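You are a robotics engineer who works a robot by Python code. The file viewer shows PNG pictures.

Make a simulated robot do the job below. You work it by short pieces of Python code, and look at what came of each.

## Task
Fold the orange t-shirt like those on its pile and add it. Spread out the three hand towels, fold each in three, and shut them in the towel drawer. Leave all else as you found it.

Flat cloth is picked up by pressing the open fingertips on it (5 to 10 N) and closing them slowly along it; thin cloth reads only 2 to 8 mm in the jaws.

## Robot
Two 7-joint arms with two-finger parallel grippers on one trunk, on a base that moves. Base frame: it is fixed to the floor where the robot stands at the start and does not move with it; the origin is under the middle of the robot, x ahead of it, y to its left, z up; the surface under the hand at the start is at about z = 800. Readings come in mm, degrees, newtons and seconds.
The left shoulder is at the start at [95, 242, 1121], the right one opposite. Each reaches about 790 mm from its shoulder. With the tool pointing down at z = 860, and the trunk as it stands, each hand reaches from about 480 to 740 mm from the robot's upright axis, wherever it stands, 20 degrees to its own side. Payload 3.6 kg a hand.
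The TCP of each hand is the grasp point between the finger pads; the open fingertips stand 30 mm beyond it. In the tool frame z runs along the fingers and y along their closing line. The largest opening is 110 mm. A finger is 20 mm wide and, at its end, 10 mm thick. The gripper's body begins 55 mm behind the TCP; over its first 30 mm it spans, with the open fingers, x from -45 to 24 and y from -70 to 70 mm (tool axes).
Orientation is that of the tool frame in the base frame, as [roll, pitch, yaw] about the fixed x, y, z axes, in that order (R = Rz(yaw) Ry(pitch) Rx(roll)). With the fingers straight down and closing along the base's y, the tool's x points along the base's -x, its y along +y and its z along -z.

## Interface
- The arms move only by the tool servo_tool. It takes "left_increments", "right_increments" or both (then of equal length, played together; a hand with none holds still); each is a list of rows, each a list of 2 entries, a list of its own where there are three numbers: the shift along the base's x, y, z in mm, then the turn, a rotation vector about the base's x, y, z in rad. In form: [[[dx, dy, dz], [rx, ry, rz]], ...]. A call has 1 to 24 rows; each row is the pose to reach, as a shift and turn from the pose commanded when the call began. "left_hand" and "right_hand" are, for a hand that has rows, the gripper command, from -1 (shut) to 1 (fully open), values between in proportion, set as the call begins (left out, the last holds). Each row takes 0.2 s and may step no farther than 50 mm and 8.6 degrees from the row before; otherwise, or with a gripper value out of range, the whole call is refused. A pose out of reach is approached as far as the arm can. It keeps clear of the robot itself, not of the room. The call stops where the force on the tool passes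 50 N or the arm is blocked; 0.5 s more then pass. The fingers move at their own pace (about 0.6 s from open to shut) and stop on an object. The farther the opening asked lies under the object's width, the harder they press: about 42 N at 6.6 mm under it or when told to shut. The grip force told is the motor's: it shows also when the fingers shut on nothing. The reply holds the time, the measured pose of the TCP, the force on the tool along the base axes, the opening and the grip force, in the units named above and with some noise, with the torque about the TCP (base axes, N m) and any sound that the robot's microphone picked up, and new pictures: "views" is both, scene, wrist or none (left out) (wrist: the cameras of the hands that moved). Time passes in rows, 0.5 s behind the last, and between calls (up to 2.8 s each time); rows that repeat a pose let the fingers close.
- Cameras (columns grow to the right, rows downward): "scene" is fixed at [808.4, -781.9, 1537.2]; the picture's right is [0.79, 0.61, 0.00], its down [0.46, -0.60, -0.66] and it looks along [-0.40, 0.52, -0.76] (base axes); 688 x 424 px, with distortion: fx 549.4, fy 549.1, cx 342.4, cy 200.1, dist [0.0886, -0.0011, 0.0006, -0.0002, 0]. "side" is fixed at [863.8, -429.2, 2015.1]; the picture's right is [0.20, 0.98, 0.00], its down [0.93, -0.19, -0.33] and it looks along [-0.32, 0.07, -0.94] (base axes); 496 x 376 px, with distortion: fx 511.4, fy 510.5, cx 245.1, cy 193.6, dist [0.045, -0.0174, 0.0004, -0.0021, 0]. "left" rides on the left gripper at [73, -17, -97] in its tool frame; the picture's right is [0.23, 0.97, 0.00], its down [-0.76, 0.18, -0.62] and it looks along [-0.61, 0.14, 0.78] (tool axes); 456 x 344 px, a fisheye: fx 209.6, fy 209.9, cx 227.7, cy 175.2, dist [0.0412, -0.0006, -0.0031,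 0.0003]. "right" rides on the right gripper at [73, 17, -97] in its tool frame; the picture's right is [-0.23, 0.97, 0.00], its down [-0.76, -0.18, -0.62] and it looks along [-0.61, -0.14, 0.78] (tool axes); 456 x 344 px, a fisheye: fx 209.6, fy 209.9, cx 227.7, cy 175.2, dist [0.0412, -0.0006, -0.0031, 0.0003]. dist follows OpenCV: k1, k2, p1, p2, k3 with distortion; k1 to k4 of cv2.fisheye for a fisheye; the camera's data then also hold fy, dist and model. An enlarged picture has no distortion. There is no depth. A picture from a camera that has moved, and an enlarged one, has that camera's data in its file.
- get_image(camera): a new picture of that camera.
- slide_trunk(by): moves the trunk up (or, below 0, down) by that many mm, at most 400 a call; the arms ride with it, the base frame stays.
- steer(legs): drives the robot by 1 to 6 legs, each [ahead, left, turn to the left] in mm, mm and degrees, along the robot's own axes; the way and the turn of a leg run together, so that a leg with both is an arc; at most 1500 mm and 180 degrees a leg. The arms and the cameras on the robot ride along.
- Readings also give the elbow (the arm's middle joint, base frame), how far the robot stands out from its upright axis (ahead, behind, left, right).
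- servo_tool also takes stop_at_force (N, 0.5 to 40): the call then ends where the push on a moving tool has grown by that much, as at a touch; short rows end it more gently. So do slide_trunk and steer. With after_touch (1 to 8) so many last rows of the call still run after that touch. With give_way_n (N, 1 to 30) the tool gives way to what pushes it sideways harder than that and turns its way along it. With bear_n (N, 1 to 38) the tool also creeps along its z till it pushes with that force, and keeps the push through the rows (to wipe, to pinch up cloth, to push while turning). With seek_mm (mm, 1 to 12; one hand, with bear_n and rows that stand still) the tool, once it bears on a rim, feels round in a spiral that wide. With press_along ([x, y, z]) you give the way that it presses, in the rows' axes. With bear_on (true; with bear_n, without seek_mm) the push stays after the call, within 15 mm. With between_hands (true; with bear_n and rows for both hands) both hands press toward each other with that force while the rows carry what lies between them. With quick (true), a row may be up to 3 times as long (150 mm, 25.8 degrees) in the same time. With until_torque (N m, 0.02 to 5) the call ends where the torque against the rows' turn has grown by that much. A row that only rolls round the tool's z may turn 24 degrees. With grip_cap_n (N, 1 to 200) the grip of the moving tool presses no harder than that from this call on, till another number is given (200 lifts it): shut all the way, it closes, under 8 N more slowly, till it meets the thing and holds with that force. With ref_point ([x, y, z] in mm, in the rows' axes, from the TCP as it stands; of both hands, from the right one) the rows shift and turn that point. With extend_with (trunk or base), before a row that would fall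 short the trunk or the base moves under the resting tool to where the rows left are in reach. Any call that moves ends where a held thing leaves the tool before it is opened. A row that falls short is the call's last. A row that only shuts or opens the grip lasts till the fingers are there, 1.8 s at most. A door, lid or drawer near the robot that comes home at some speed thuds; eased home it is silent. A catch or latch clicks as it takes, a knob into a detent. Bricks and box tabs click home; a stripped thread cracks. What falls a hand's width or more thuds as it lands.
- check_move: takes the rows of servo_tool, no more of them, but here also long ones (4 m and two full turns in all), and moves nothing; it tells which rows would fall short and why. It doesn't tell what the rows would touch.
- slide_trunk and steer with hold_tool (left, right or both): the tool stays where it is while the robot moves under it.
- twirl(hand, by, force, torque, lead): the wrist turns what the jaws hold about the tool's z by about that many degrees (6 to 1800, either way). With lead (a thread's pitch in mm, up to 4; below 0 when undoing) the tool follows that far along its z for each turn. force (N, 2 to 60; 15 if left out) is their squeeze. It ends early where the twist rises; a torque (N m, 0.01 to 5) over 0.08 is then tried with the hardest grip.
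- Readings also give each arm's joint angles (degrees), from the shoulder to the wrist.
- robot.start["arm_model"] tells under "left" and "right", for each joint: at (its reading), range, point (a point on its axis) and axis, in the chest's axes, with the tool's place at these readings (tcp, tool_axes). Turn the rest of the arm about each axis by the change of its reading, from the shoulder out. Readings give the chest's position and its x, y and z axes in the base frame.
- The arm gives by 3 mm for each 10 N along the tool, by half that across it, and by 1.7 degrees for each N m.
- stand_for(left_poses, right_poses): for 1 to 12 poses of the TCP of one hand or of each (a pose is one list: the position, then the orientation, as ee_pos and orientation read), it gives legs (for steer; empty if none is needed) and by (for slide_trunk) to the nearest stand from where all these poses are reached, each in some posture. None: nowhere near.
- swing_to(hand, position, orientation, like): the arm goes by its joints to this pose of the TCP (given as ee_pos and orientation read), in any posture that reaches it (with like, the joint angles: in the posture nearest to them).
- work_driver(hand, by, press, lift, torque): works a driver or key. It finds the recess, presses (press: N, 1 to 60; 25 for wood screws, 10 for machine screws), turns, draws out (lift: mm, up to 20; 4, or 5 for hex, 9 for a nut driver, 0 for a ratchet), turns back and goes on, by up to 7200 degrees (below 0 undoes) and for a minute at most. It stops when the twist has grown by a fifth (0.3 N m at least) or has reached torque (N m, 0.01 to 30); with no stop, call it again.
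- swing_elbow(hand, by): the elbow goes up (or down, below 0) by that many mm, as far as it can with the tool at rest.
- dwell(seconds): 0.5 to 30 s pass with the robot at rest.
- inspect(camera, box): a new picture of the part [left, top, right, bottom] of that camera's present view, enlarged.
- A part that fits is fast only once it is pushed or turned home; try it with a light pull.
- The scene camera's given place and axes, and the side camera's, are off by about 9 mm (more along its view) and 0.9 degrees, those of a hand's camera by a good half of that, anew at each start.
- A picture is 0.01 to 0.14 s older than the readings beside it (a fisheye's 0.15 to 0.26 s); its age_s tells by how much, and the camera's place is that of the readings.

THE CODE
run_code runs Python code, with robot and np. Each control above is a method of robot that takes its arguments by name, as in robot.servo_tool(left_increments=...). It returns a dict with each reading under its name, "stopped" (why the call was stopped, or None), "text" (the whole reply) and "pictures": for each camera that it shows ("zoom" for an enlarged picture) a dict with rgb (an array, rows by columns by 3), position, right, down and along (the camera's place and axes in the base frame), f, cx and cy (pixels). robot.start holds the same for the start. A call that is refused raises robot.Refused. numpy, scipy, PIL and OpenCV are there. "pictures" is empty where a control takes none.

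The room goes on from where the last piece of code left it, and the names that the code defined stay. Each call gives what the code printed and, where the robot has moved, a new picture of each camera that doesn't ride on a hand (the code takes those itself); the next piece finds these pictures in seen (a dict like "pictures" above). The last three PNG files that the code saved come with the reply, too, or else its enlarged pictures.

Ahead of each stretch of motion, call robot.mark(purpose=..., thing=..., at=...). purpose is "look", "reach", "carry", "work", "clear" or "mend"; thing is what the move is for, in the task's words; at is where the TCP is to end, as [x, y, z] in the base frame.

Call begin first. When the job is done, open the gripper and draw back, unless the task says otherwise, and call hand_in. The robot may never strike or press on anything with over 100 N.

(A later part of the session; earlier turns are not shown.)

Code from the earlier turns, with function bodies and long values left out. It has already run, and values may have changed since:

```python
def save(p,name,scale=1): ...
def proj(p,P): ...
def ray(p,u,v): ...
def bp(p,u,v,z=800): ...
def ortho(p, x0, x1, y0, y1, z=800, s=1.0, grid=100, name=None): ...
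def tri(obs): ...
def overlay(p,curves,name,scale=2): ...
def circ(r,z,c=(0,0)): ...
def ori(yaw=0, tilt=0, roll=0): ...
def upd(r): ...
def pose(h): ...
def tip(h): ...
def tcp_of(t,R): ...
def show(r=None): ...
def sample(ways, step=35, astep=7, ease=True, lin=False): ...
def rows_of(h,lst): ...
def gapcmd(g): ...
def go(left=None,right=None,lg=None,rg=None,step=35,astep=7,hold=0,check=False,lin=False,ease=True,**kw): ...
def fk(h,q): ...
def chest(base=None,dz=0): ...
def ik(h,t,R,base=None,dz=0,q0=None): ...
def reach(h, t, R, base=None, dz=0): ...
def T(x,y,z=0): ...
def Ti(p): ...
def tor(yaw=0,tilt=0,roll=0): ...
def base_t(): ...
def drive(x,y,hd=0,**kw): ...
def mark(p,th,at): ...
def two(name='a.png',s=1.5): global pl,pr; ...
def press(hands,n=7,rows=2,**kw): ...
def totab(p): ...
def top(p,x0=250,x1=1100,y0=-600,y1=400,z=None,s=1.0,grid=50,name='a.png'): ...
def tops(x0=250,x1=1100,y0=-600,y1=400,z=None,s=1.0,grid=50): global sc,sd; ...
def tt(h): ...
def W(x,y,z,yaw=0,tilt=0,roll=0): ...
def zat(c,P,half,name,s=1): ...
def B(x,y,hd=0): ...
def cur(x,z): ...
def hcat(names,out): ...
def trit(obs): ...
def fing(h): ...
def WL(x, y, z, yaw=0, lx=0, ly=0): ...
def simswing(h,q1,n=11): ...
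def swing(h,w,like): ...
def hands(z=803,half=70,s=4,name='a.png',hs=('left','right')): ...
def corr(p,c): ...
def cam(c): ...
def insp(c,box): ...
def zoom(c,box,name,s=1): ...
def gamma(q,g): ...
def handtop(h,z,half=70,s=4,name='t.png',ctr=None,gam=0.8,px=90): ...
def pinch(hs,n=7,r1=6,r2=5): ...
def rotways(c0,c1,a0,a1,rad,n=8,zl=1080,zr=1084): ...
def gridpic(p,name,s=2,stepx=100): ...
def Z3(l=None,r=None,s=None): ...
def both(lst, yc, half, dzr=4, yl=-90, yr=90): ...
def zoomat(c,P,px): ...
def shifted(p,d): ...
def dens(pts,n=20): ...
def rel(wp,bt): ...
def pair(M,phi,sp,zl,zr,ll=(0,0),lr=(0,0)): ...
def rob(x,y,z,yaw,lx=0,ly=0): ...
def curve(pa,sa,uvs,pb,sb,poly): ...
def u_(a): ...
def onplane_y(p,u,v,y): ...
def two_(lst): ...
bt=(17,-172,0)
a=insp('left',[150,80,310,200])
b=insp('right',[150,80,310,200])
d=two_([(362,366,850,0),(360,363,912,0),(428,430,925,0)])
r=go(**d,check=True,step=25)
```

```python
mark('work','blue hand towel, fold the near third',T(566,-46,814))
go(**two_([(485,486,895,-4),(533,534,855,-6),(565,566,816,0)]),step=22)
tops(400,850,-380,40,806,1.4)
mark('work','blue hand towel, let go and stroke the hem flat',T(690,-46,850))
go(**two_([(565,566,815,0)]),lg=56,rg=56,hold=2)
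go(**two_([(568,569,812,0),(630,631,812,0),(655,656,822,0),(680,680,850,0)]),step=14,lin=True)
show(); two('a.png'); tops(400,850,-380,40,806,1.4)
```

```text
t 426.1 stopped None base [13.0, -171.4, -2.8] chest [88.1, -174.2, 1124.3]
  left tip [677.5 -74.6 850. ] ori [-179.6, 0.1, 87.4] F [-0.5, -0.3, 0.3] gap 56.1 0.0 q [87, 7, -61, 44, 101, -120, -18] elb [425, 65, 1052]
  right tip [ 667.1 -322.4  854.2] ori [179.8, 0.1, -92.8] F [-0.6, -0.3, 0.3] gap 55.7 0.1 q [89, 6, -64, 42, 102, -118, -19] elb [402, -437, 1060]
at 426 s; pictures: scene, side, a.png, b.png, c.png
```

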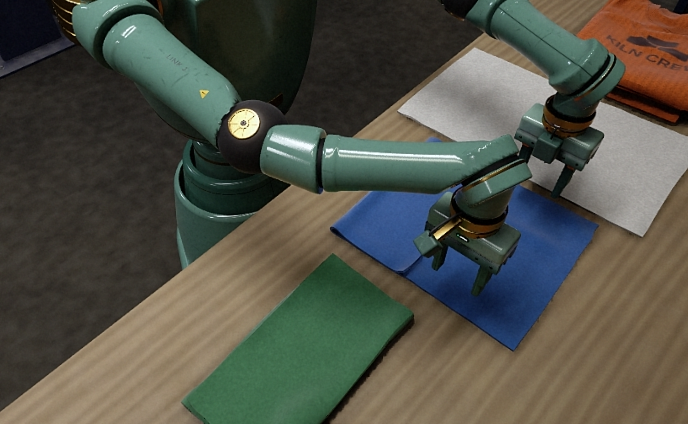

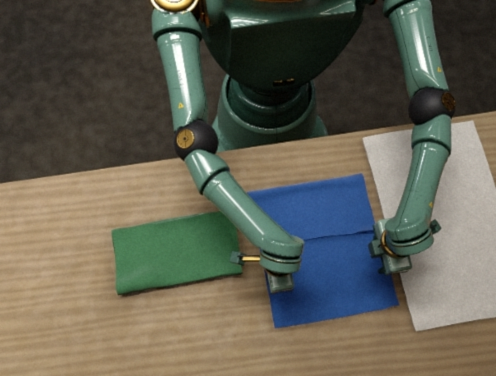

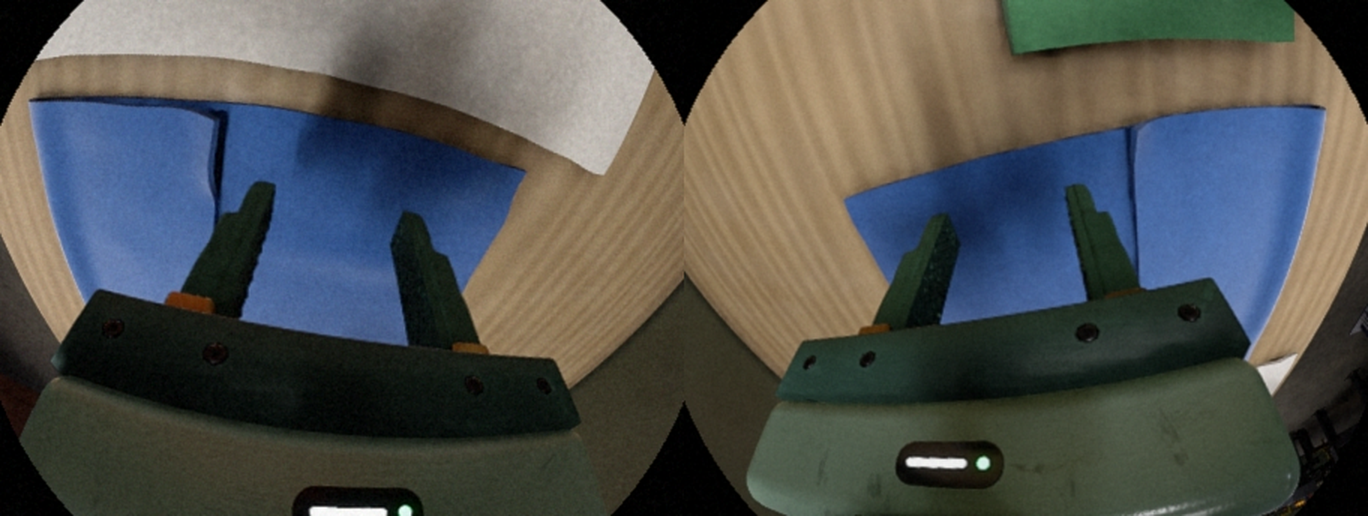

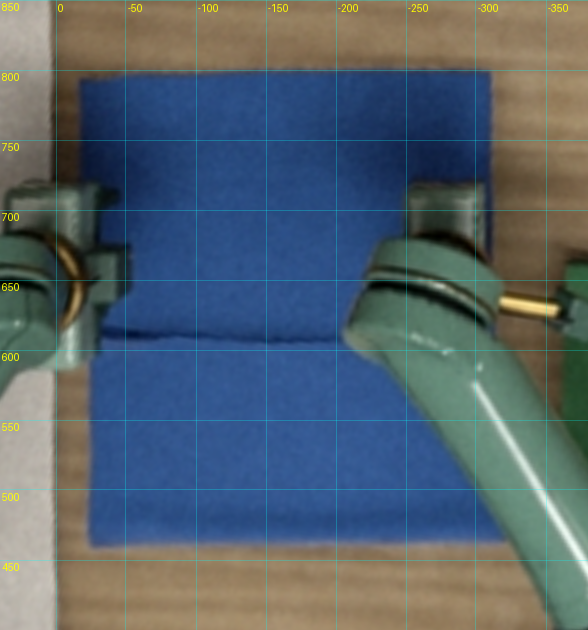

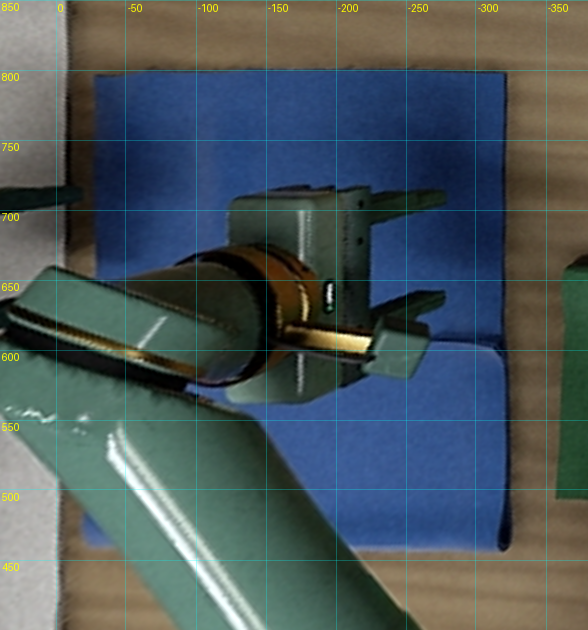

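```python
mark('reach','blue hand towel, far corners',T(776,-40,832))
drive(114,-168,0)
r=go(left=[WL(775,-40,832,-88,0)],right=[WL(779,-289,836,90,0)],lg=38,rg=38)
show(); hands(803,half=60,s=5)
```

```text
drive -> [ 114.8 -166.1   -0.2] None
t 429.5 stopped None base [107.5, -170.9, -2.7] chest [184.1, -174.7, 1124.2]
  left tip [772.3 -72.5 832. ] ori [179.9, -0.2, 89.3] F [-0.4, -0.5, 0.4] gap 38.2 0.1 q [85, 7, -62, 44, 98, -116, -18] elb [517, 65, 1043]
  right tip [ 766.1 -321.6  836.2] ori [179.8, 0.1, -92.4] F [-1.0, -0.5, 0.7] gap 37.5 0.0 q [87, 5, -64, 39, 100, -114, -22] elb [498, -432, 1054]
at 430 s; pictures: scene, side, a.png
```

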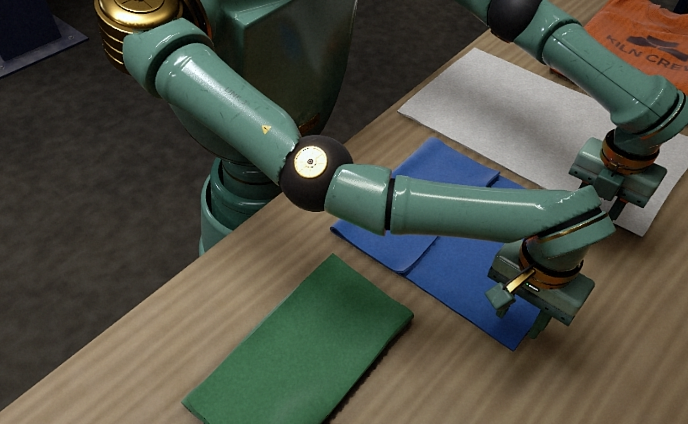

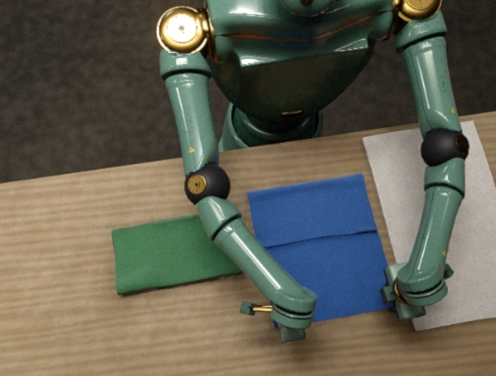

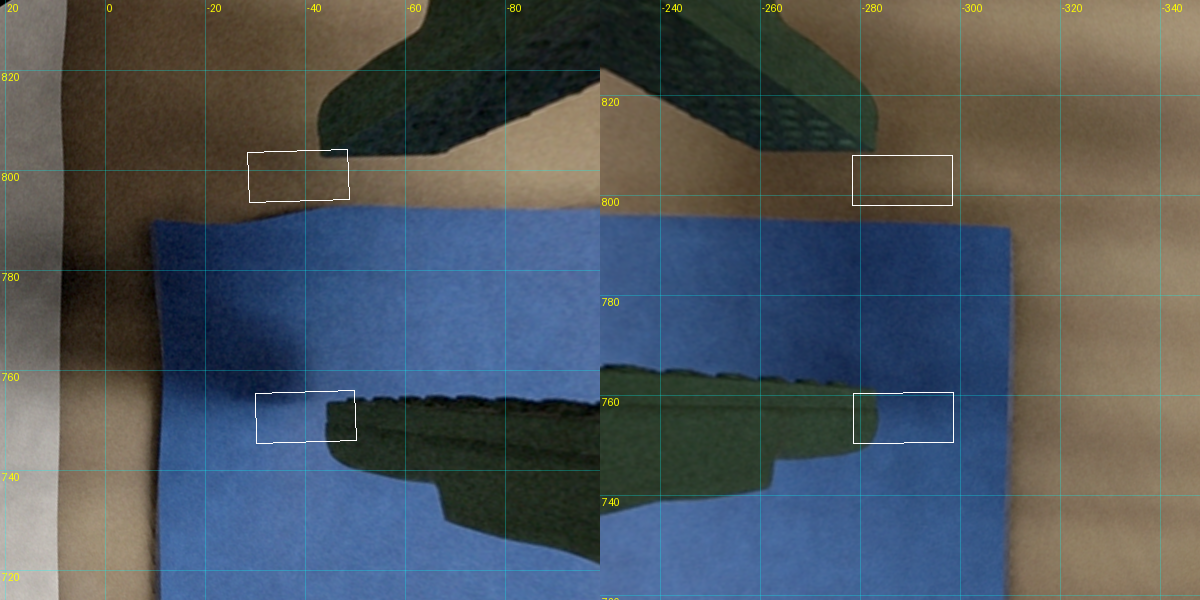

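```python
mark('reach','blue hand towel, far corners',T(775,-36,799))
go(left=[WL(775,-36,809,-88,0)],right=[WL(777.5,-287,813,90,0)])
r=pinch(['left','right'],n=8)
gaps=[float(r['left_finger_gap']),float(r['right_finger_gap'])]; print(gaps)
if min(gaps)>2.5:
    yl,yr=-39,-289
    mark('work','blue hand towel, fold the far third',T(655,-39,915))
    go(**two_([(757,759,838,5),(712,713,888,14),(655,655,915,24)]),grip_cap_n=200,step=22)
show(); tops(420,820,-380,40,808,1.6)
```

```text
pressed [('left', array([774.7, -36.2, 799.4]), [0.6, -0.2, 7.0]), ('right', array([ 776.7, -287.3,  803.2]), [-0.6, -0.5, 7.9])]
gap [('left', 4.1, 41.5), ('right', 5.3, 9.9)]
[4.1, 5.3]
t 440.3 stopped None base [107.5, -170.9, -2.7] chest [183.7, -174.5, 1124.4]
  left tip [652.4 -66.3 910.6] ori [156.4, 0.0, 87.4] F [-0.3, -0.3, -0.2] gap 3.9 41.7 q [82, 34, -68, 115, 99, -124, 24] elb [482, 205, 1037]
  right tip [ 641.9 -317.2  914.8] ori [-155.8, 0.0, -92.8] F [-0.6, -1.4, 0.0] gap 5.3 9.4 q [85, 33, -71, 115, 99, -122, 25] elb [452, -576, 1048]
at 440 s; pictures: scene, side, b.png, c.png
```

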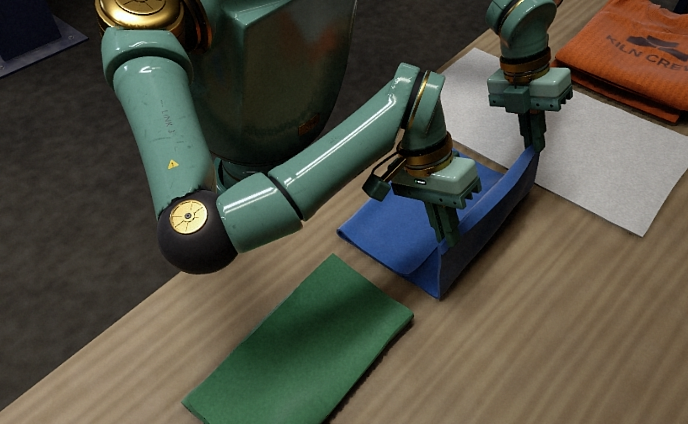

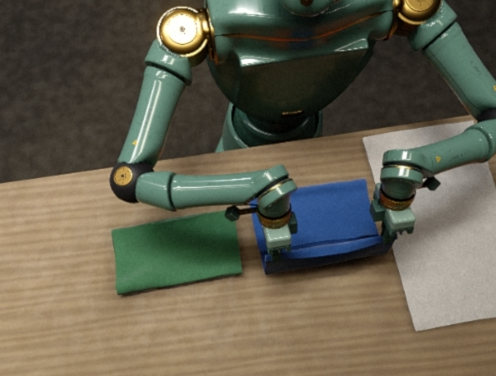

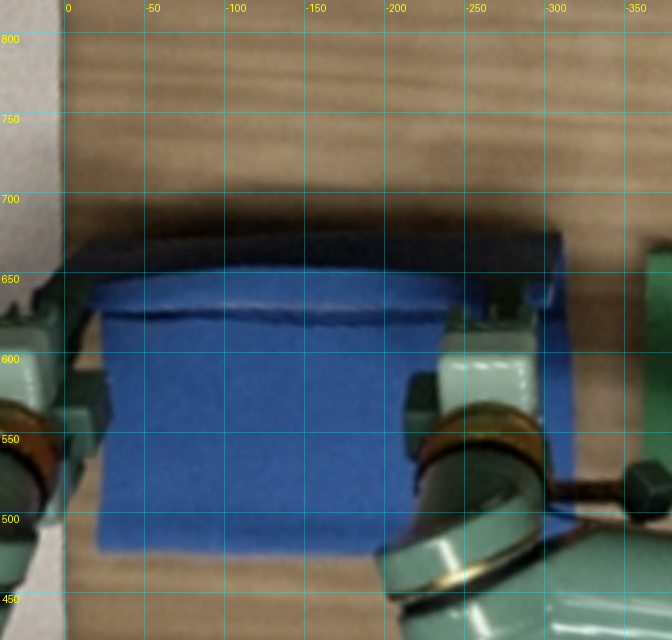

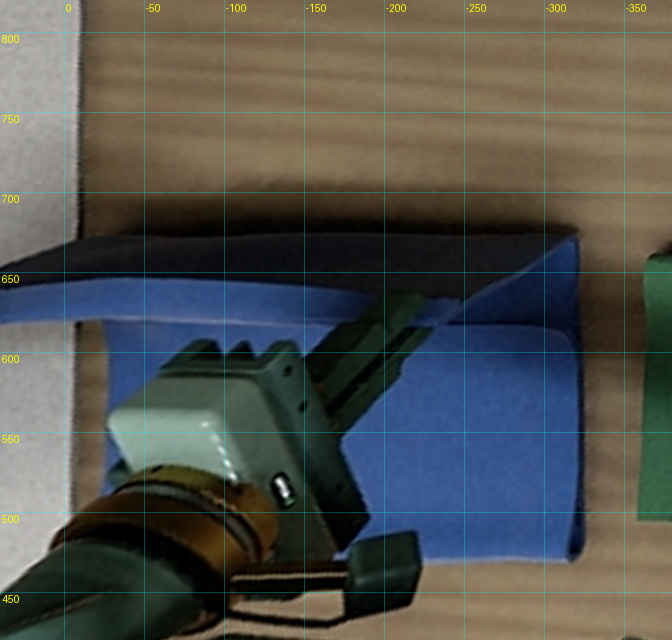

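```python
yl,yr=-41,-291
mark('work','blue hand towel, fold the far third',T(514,-41,822))
d=two_([(595,595,900,22),(545,545,862,14),(514,514,824,0)])
r=go(**d,check=True,step=22)
if 'every row' in r['text']:
    go(**d,step=22)
    show(); tops(420,820,-380,40,812,1.6); two('a.png')
```

```text
9 rows: every row is in reach
t 442.7 stopped None base [107.5, -170.9, -2.7] chest [183.7, -174.6, 1124.4]
  left tip [512.4 -63.4 824.8] ori [179.4, 0.0, 87.7] F [-0.2, -0.6, 0.2] gap 3.9 42.0 q [77, 37, -77, 124, 113, -122, 36] elb [463, 220, 1012]
  right tip [ 501.9 -312.6  827.8] ori [180.0, 0.0, -92.2] F [-0.6, -0.2, 1.3] gap 5.1 8.9 q [79, 37, -79, 124, 114, -120, 35] elb [432, -592, 1020]
at 443 s; pictures: scene, side, b.png, c.png, a.png
```

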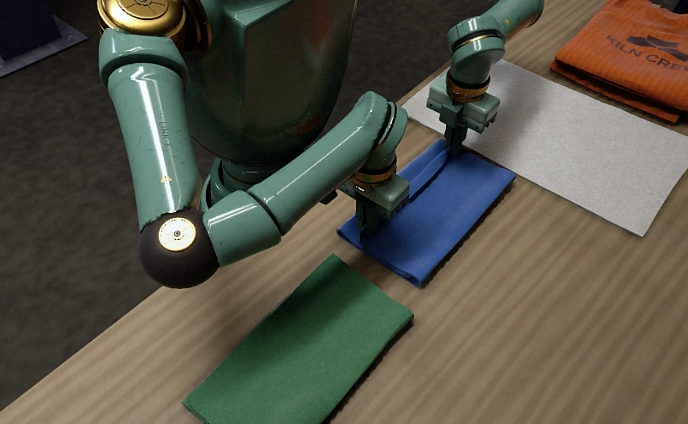

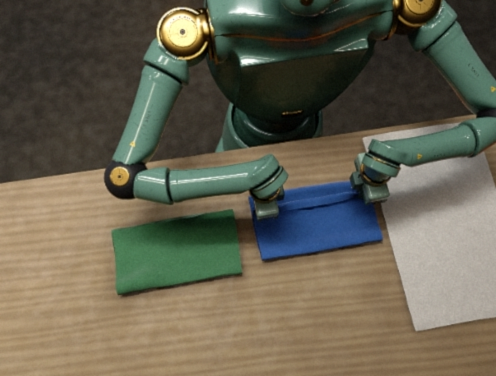

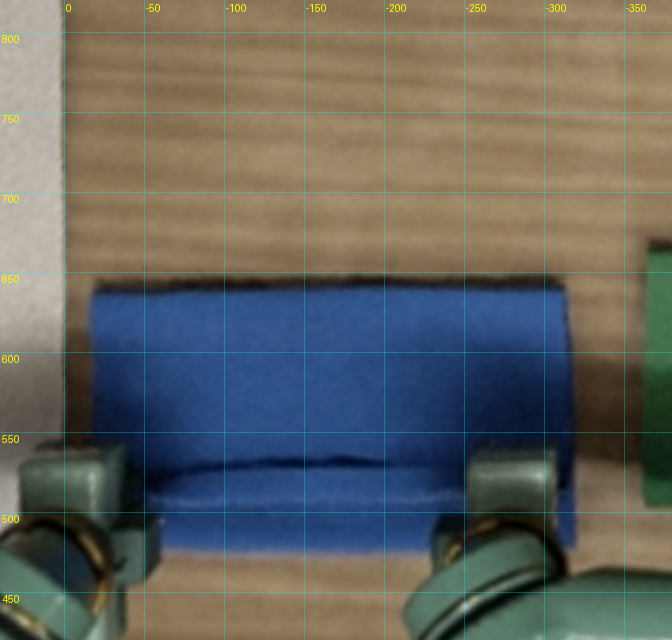

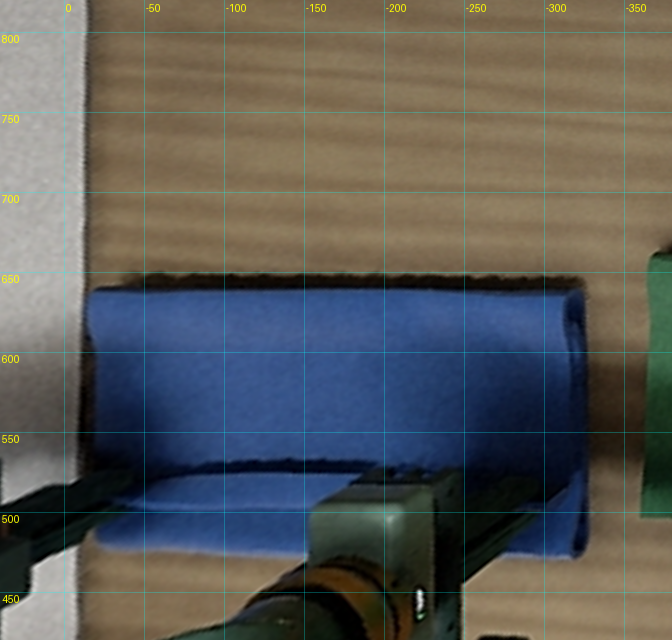

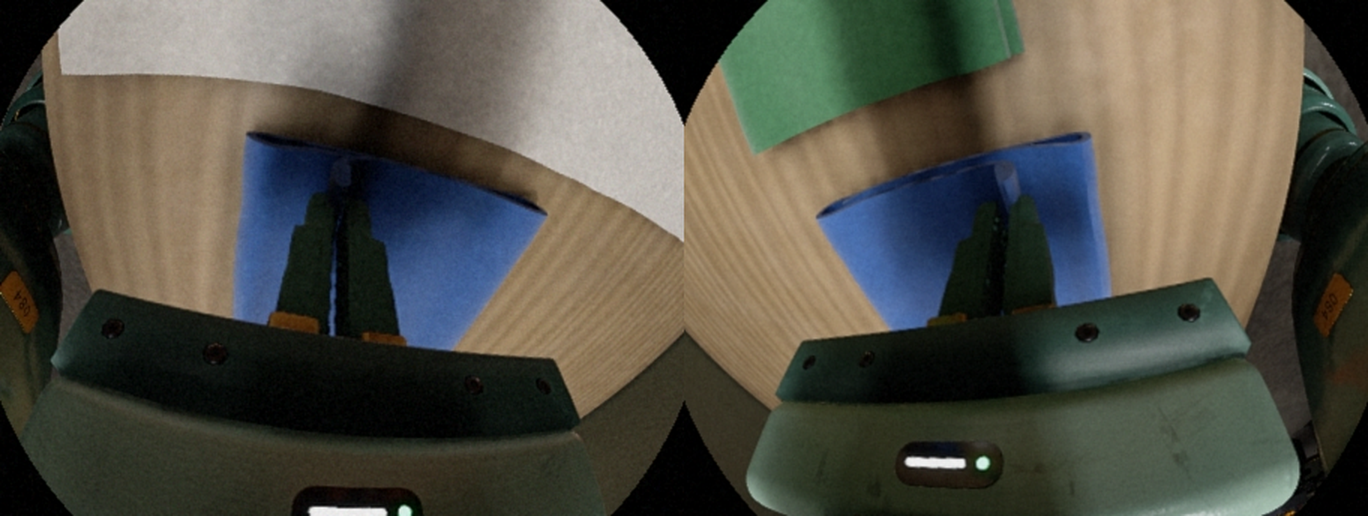

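```python
mark('work','blue hand towel, let go and stroke the hem flat',T(450,-41,850))
go(**two_([(514,514,824,0)]),lg=56,rg=56,hold=2)
go(**two_([(510,510,819,0),(485,485,819,0),(455,455,827,0),(452,452,856,0)]),step=14,lin=True)
show(); two('a.png'); tops(420,820,-380,40,812,1.6)
```

```text
t 445.5 stopped None base [107.5, -170.9, -2.7] chest [183.5, -174.6, 1124.8]
  left tip [448.8 -60.5 856.1] ori [-179.7, -0.1, 87.3] F [-0.3, -0.3, -0.2] gap 55.9 0.0 q [82, 38, -80, 138, 121, -124, 50] elb [469, 225, 1036]
  right tip [ 439.4 -309.8  859.8] ori [-179.9, 0.0, -92.5] F [-1.2, 0.0, 0.1] gap 55.7 0.1 q [85, 38, -82, 138, 120, -121, 49] elb [437, -597, 1047]
at 445 s; pictures: scene, side, a.png, b.png, c.png
```

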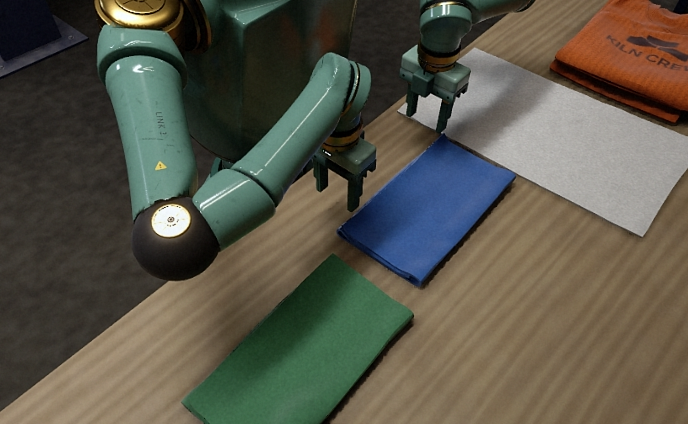

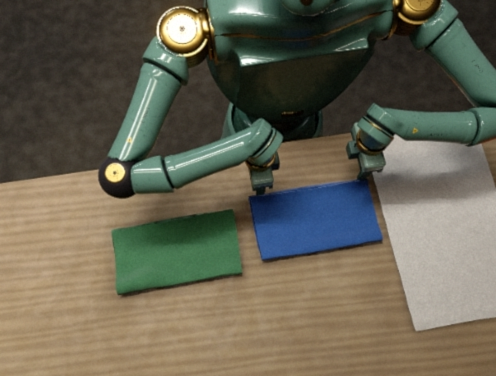

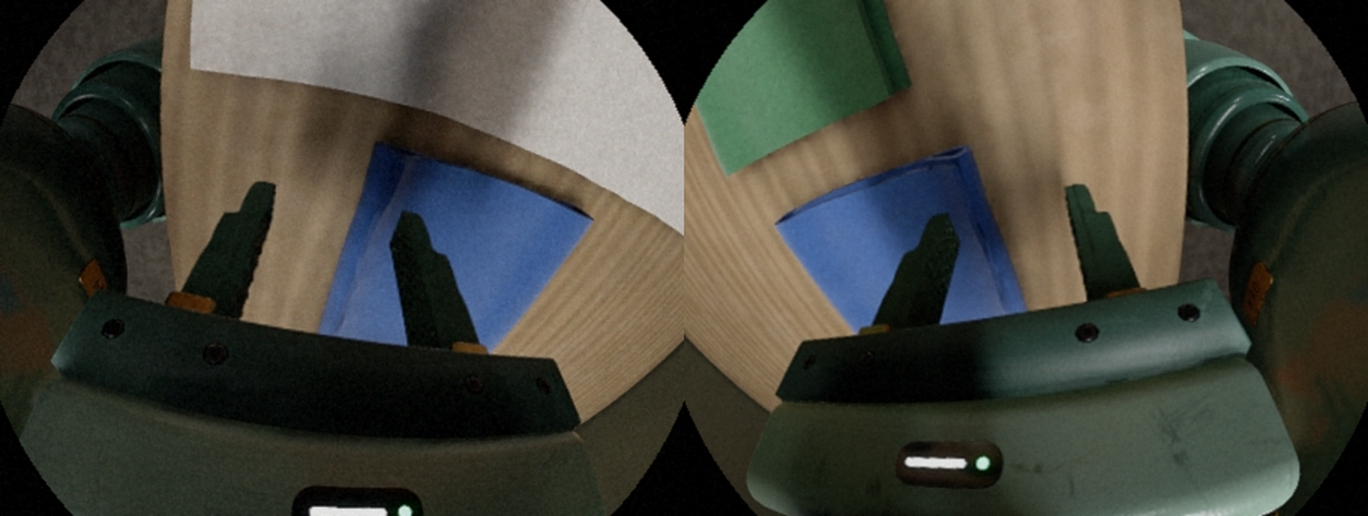

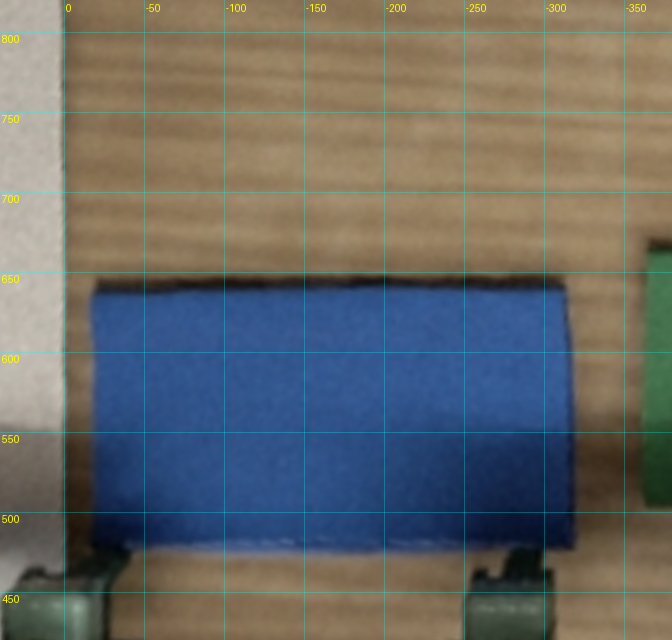

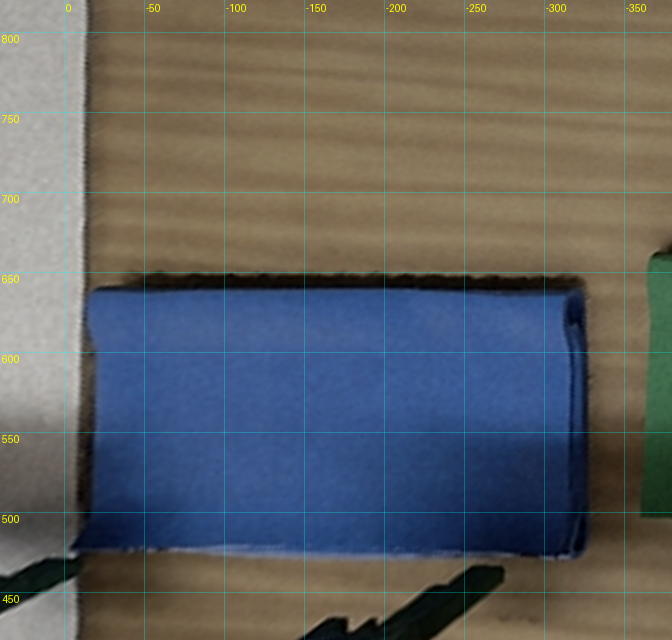

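```python
mark('reach','white hand towel, near corners',T(373,280,832))
drive(20,154,0)
go(left=[WL(373,279,832,-90,0)],right=[WL(374,29,836,90,0)],lg=38,rg=38)
show(); hands(803,half=60,s=5)
```

```text
drive -> [2.160e+01 1.461e+02 1.000e-01] None
t 448.6 stopped None base [27.9, 144.6, -2.4] chest [102.7, 142.8, 1124.9]
  left tip [384.9 261.8 831.5] ori [179.9, 0.0, 87.5] F [-0.1, -0.2, 0.2] gap 37.7 0.0 q [77, 39, -80, 134, 114, -123, 44] elb [376, 549, 1015]
  right tip [375.   11.4 835.8] ori [-180.0, -0.1, -92.3] F [-1.3, -0.2, 1.0] gap 37.5 0.1 q [81, 37, -83, 133, 115, -120, 45] elb [354, -276, 1028]
at 449 s; pictures: scene, side, a.png
```

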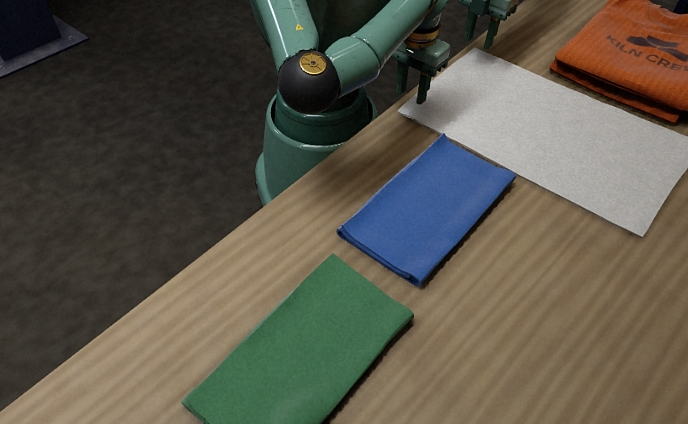

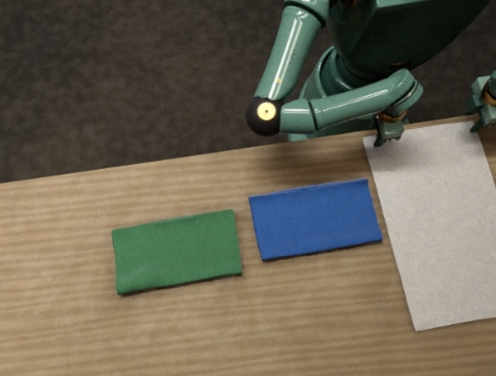

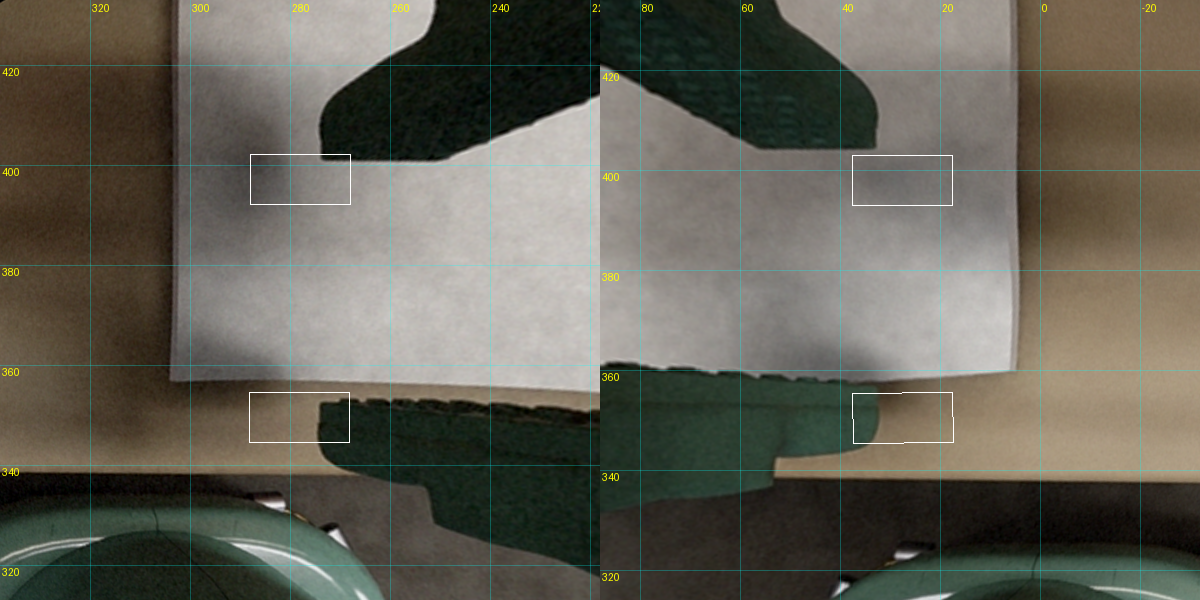

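```python
mark('reach','white hand towel, near corners',T(373.5,280,799))
go(left=[WL(373.5,280,809,-90,0)],right=[WL(374.5,28,813,90,0)])
r=pinch(['left','right'],n=8)
gaps=[float(r['left_finger_gap']),float(r['right_finger_gap'])]
if min(gaps)>2.5:
    yl,yr=280,28.5
    mark('work','white hand towel, fold the near third',T(428,280,925))
    go(**two_([(363,364,850,0),(358,359,912,0),(427,428,925,0)]),grip_cap_n=200,step=25)
show(); tops(300,900,-60,380,802,1.4)
```

```text
pressed [('left', array([373.4, 279.8, 800.8]), [-1.5, 0.0, 7.7]), ('right', array([374.2,  28. , 804.6]), [-0.6, 1.4, 8.0])]
gap [('left', 4.4, 27.3), ('right', 4.1, 42.4)]
t 455.8 stopped None base [28.0, 144.6, -2.4] chest [103.5, 142.8, 1123.6]
  left tip [437.2 261.6 921.8] ori [-179.5, -0.2, 87.7] F [-0.7, -0.9, -0.1] gap 4.4 27.4 q [94, 38, -76, 125, 134, -126, 40] elb [400, 543, 1089]
  right tip [428.2  11.1 925.2] ori [179.8, 0.0, -92.5] F [-1.1, 0.0, 0.5] gap 4.1 42.6 q [96, 36, -78, 124, 134, -123, 40] elb [375, -269, 1099]
at 456 s; pictures: scene, side, b.png, c.png
```

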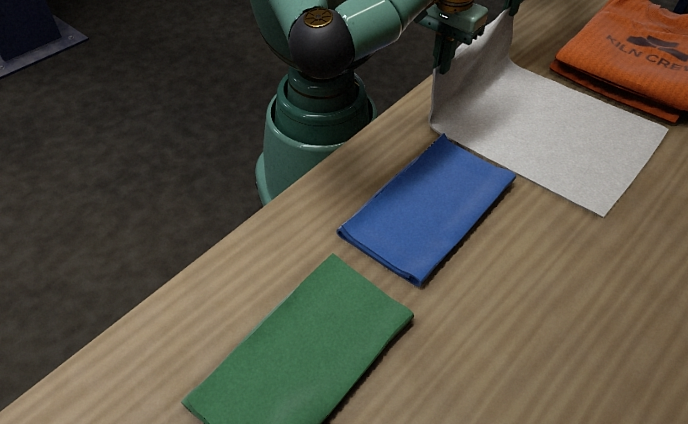

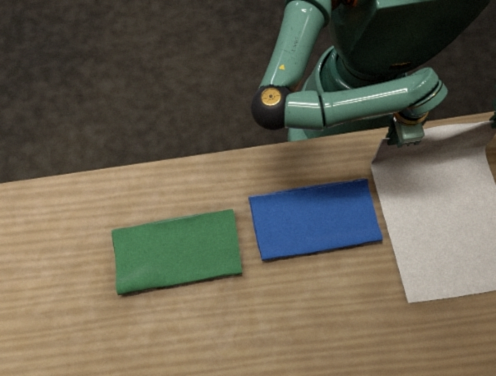

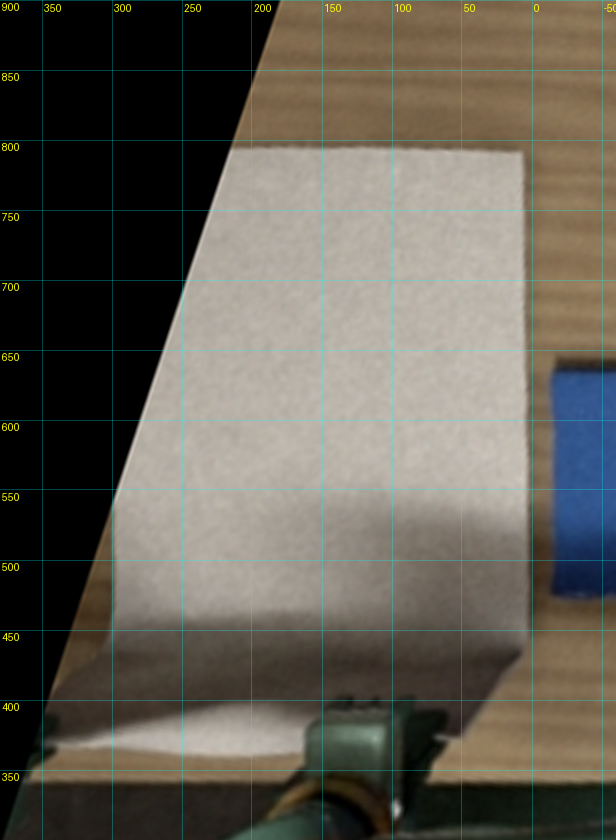

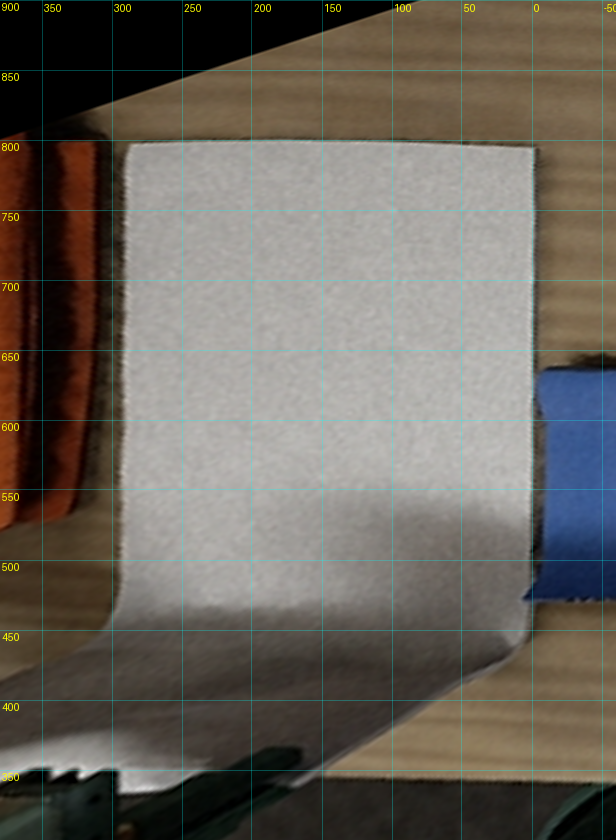

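```python
mark('work','white hand towel, fold the near third',T(565,280,814))
go(**two_([(484,484,895,-4),(532,532,855,-6),(565,565,816,0)]),step=22)
mark('work','white hand towel, let go and stroke the hem flat',T(680,280,850))
go(**two_([(565,565,815,0)]),lg=56,rg=56,hold=2)
go(**two_([(568,568,812,0),(630,630,812,0),(655,655,822,0),(680,680,850,0)]),step=14,lin=True)
show(); two('a.png'); tops(400,850,-60,380,806,1.4)
```

```text
t 462.7 stopped None base [28.0, 144.6, -2.4] chest [103.5, 142.8, 1124.0]
  left tip [691.1 252.1 849.8] ori [-179.8, -0.4, 87.4] F [-0.6, -0.5, 0.1] gap 55.9 0.1 q [86, 8, -60, 45, 100, -120, -18] elb [437, 387, 1050]
  right tip [ 6.806e+02 -7.000e-01  8.544e+02] ori [179.9, 0.4, -92.2] F [-1.1, -0.7, 0.2] gap 55.7 0.1 q [88, 7, -63, 44, 103, -119, -18] elb [418, -124, 1057]
at 463 s; pictures: scene, side, a.png, b.png, c.png
```

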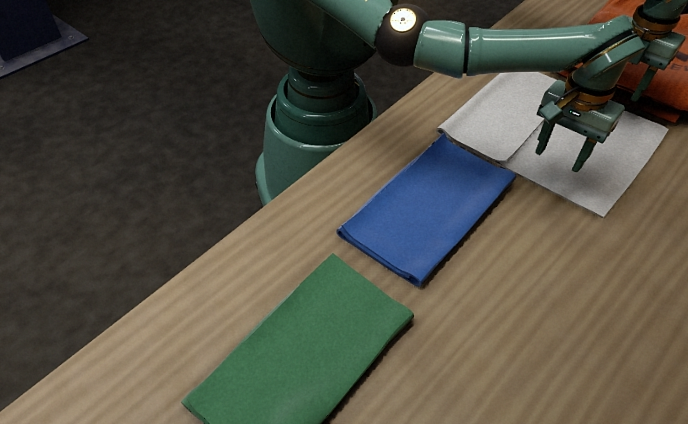

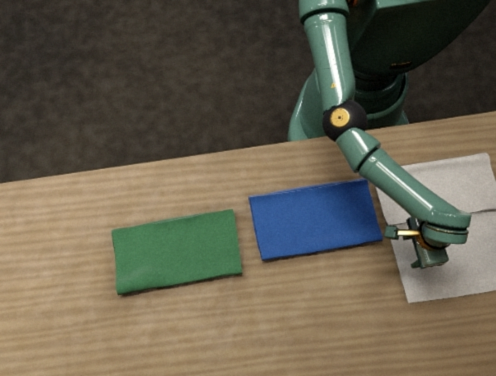

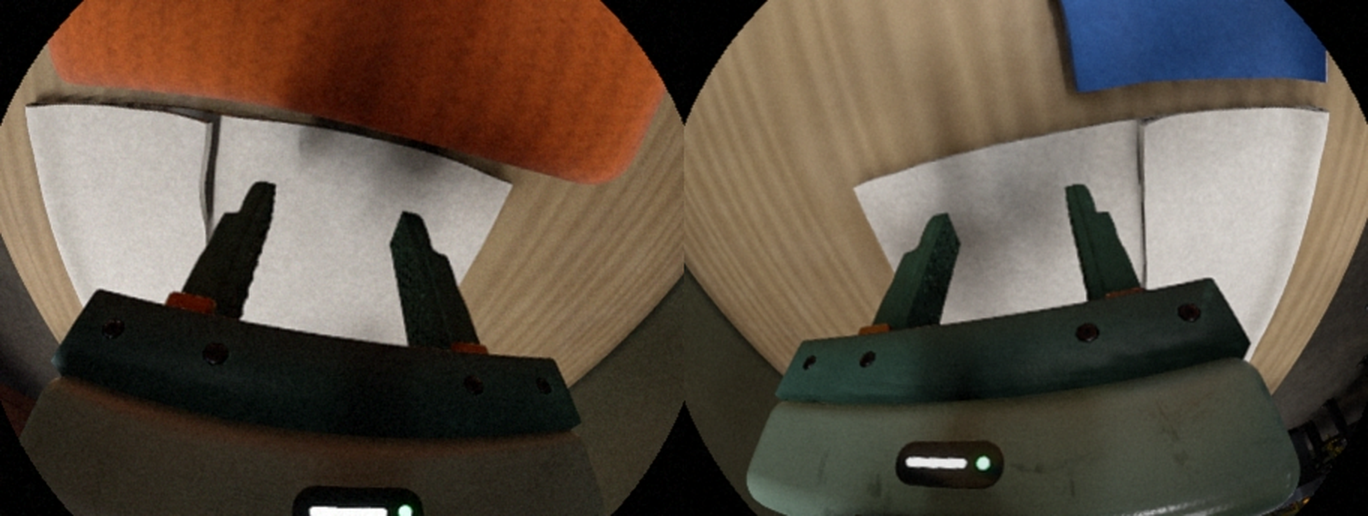

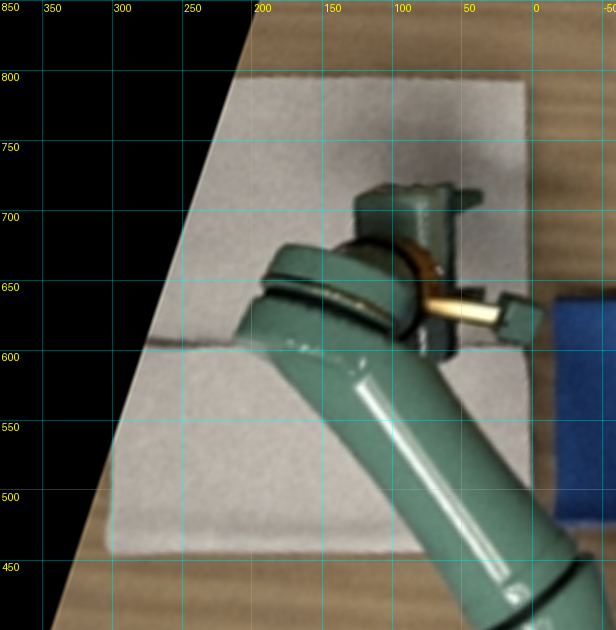

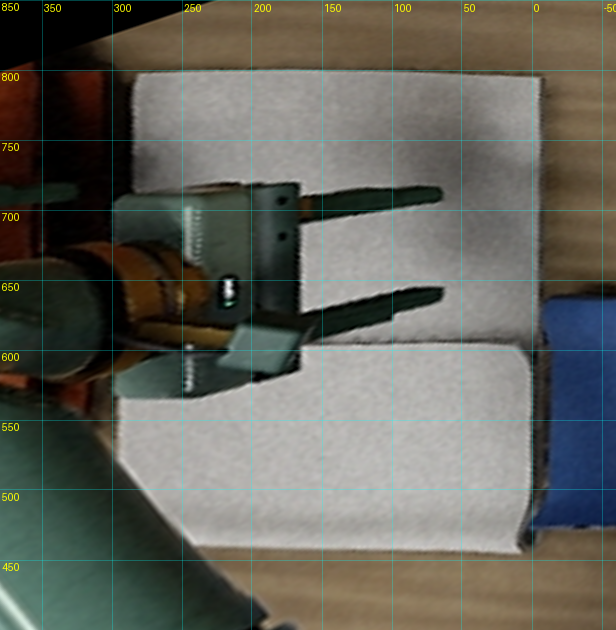

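```python
mark('reach','white hand towel, far corners',T(774,276,832))
drive(113,150,0)
r=go(left=[WL(774,275,834,-90,0)],right=[WL(772,33,836,89,0)],lg=38,rg=38)
show(); hands(803,half=60,s=5); zoom('scene',[540,0,688,130],'b.png',1.3)
```

```text
drive -> [112.9 150.4   0.4] None
t 466.5 stopped None base [119.0, 145.4, -2.1] chest [196.6, 143.3, 1124.2]
  left tip [784.3 241.7 834.4] ori [179.9, 0.0, 87.3] F [-0.5, -0.1, 0.3] gap 37.7 0.0 q [85, 6, -60, 43, 98, -117, -20] elb [529, 380, 1043]
  right tip [ 7.725e+02 -5.000e-01  8.370e+02] ori [180.0, 0.0, -93.6] F [-0.7, -0.7, 0.6] gap 37.7 0.0 q [86, 7, -64, 44, 101, -116, -18] elb [509, -123, 1048]
at 466 s; pictures: scene, side, a.png, b.png
```

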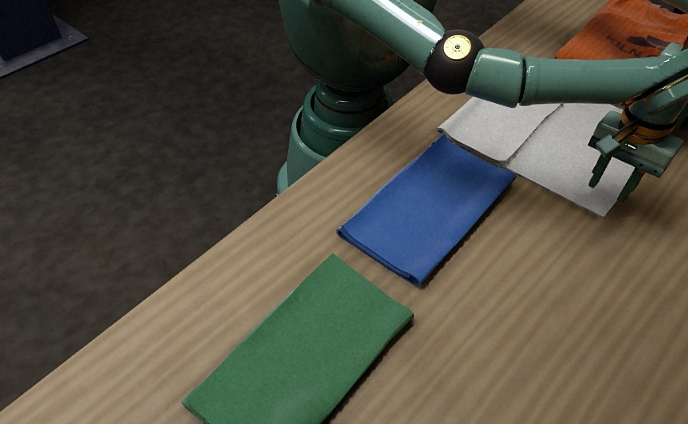

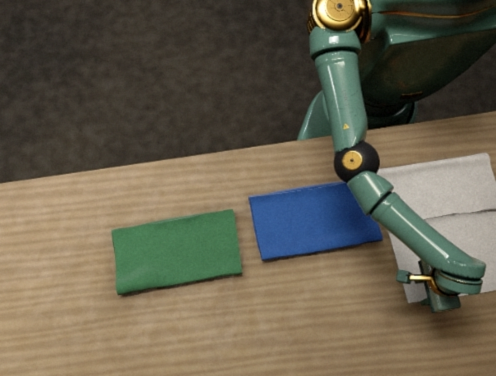

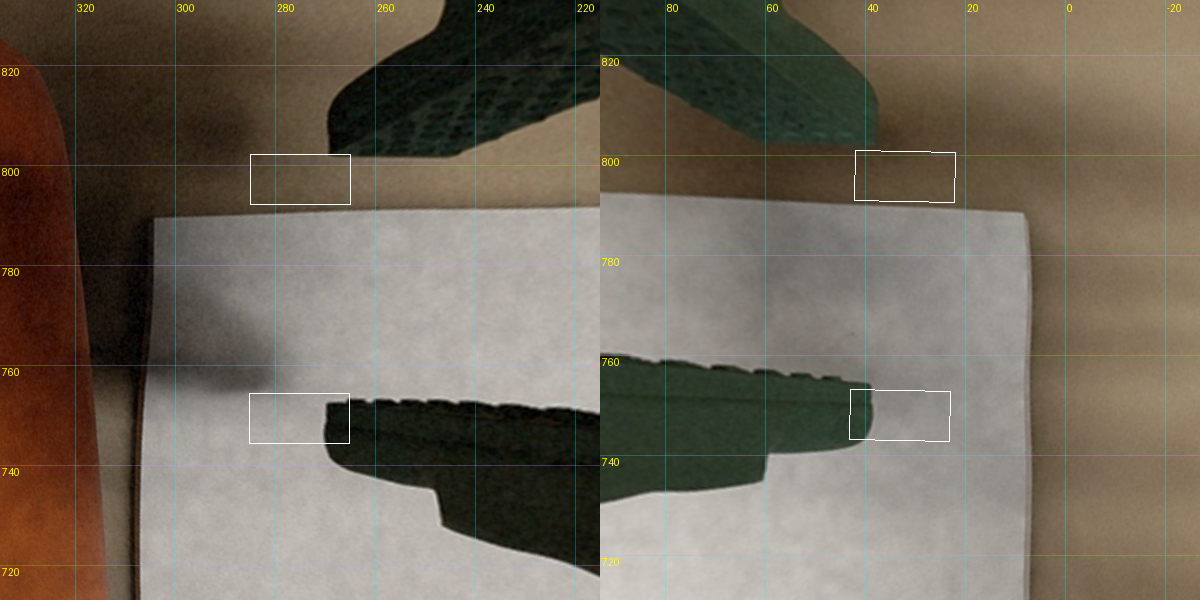

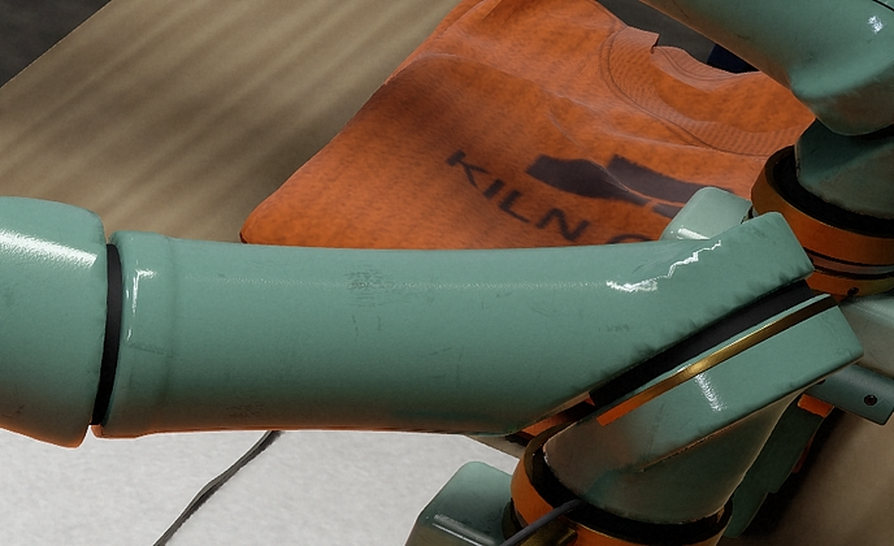

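```python
mark('reach','white hand towel, far corners',T(774,280,799))
go(left=[WL(774,280,809,-90,0)],right=[WL(772.5,31,813,89,0)])
r=pinch(['left','right'],n=8)
gaps=[float(r['left_finger_gap']),float(r['right_finger_gap'])]
if min(gaps)>2.5:
    yl,yr=280,30.5
    mark('work','white hand towel, fold the far third',T(652,280,915))
    go(**two_([(755,754,838,5),(709,708,888,14),(651,651,915,24)]),grip_cap_n=200,step=22)
show(); tops(420,820,-60,380,808,1.5)
```

```text
pressed [('left', array([774.2, 279.9, 799.6]), [1.1, -0.8, 6.6]), ('right', array([771.8,  30.8, 803.1]), [-1.5, -0.6, 9.3])]
gap [('left', 5.3, 10.0), ('right', 5.5, 7.6)]
t 477.1 stopped None base [119.0, 145.4, -2.1] chest [196.6, 143.4, 1124.0]
  left tip [662.5 252.4 910.3] ori [155.9, -0.2, 87.6] F [-0.6, -1.0, 0.1] gap 5.3 10.1 q [81, 33, -67, 116, 99, -125, 25] elb [492, 522, 1033]
  right tip [652.4   2.4 914.9] ori [-156.2, -0.3, -92.7] F [-0.8, -1.3, 0.3] gap 5.5 7.2 q [85, 33, -71, 115, 100, -123, 26] elb [466, -257, 1048]
at 477 s; pictures: scene, side, b.png, c.png
```

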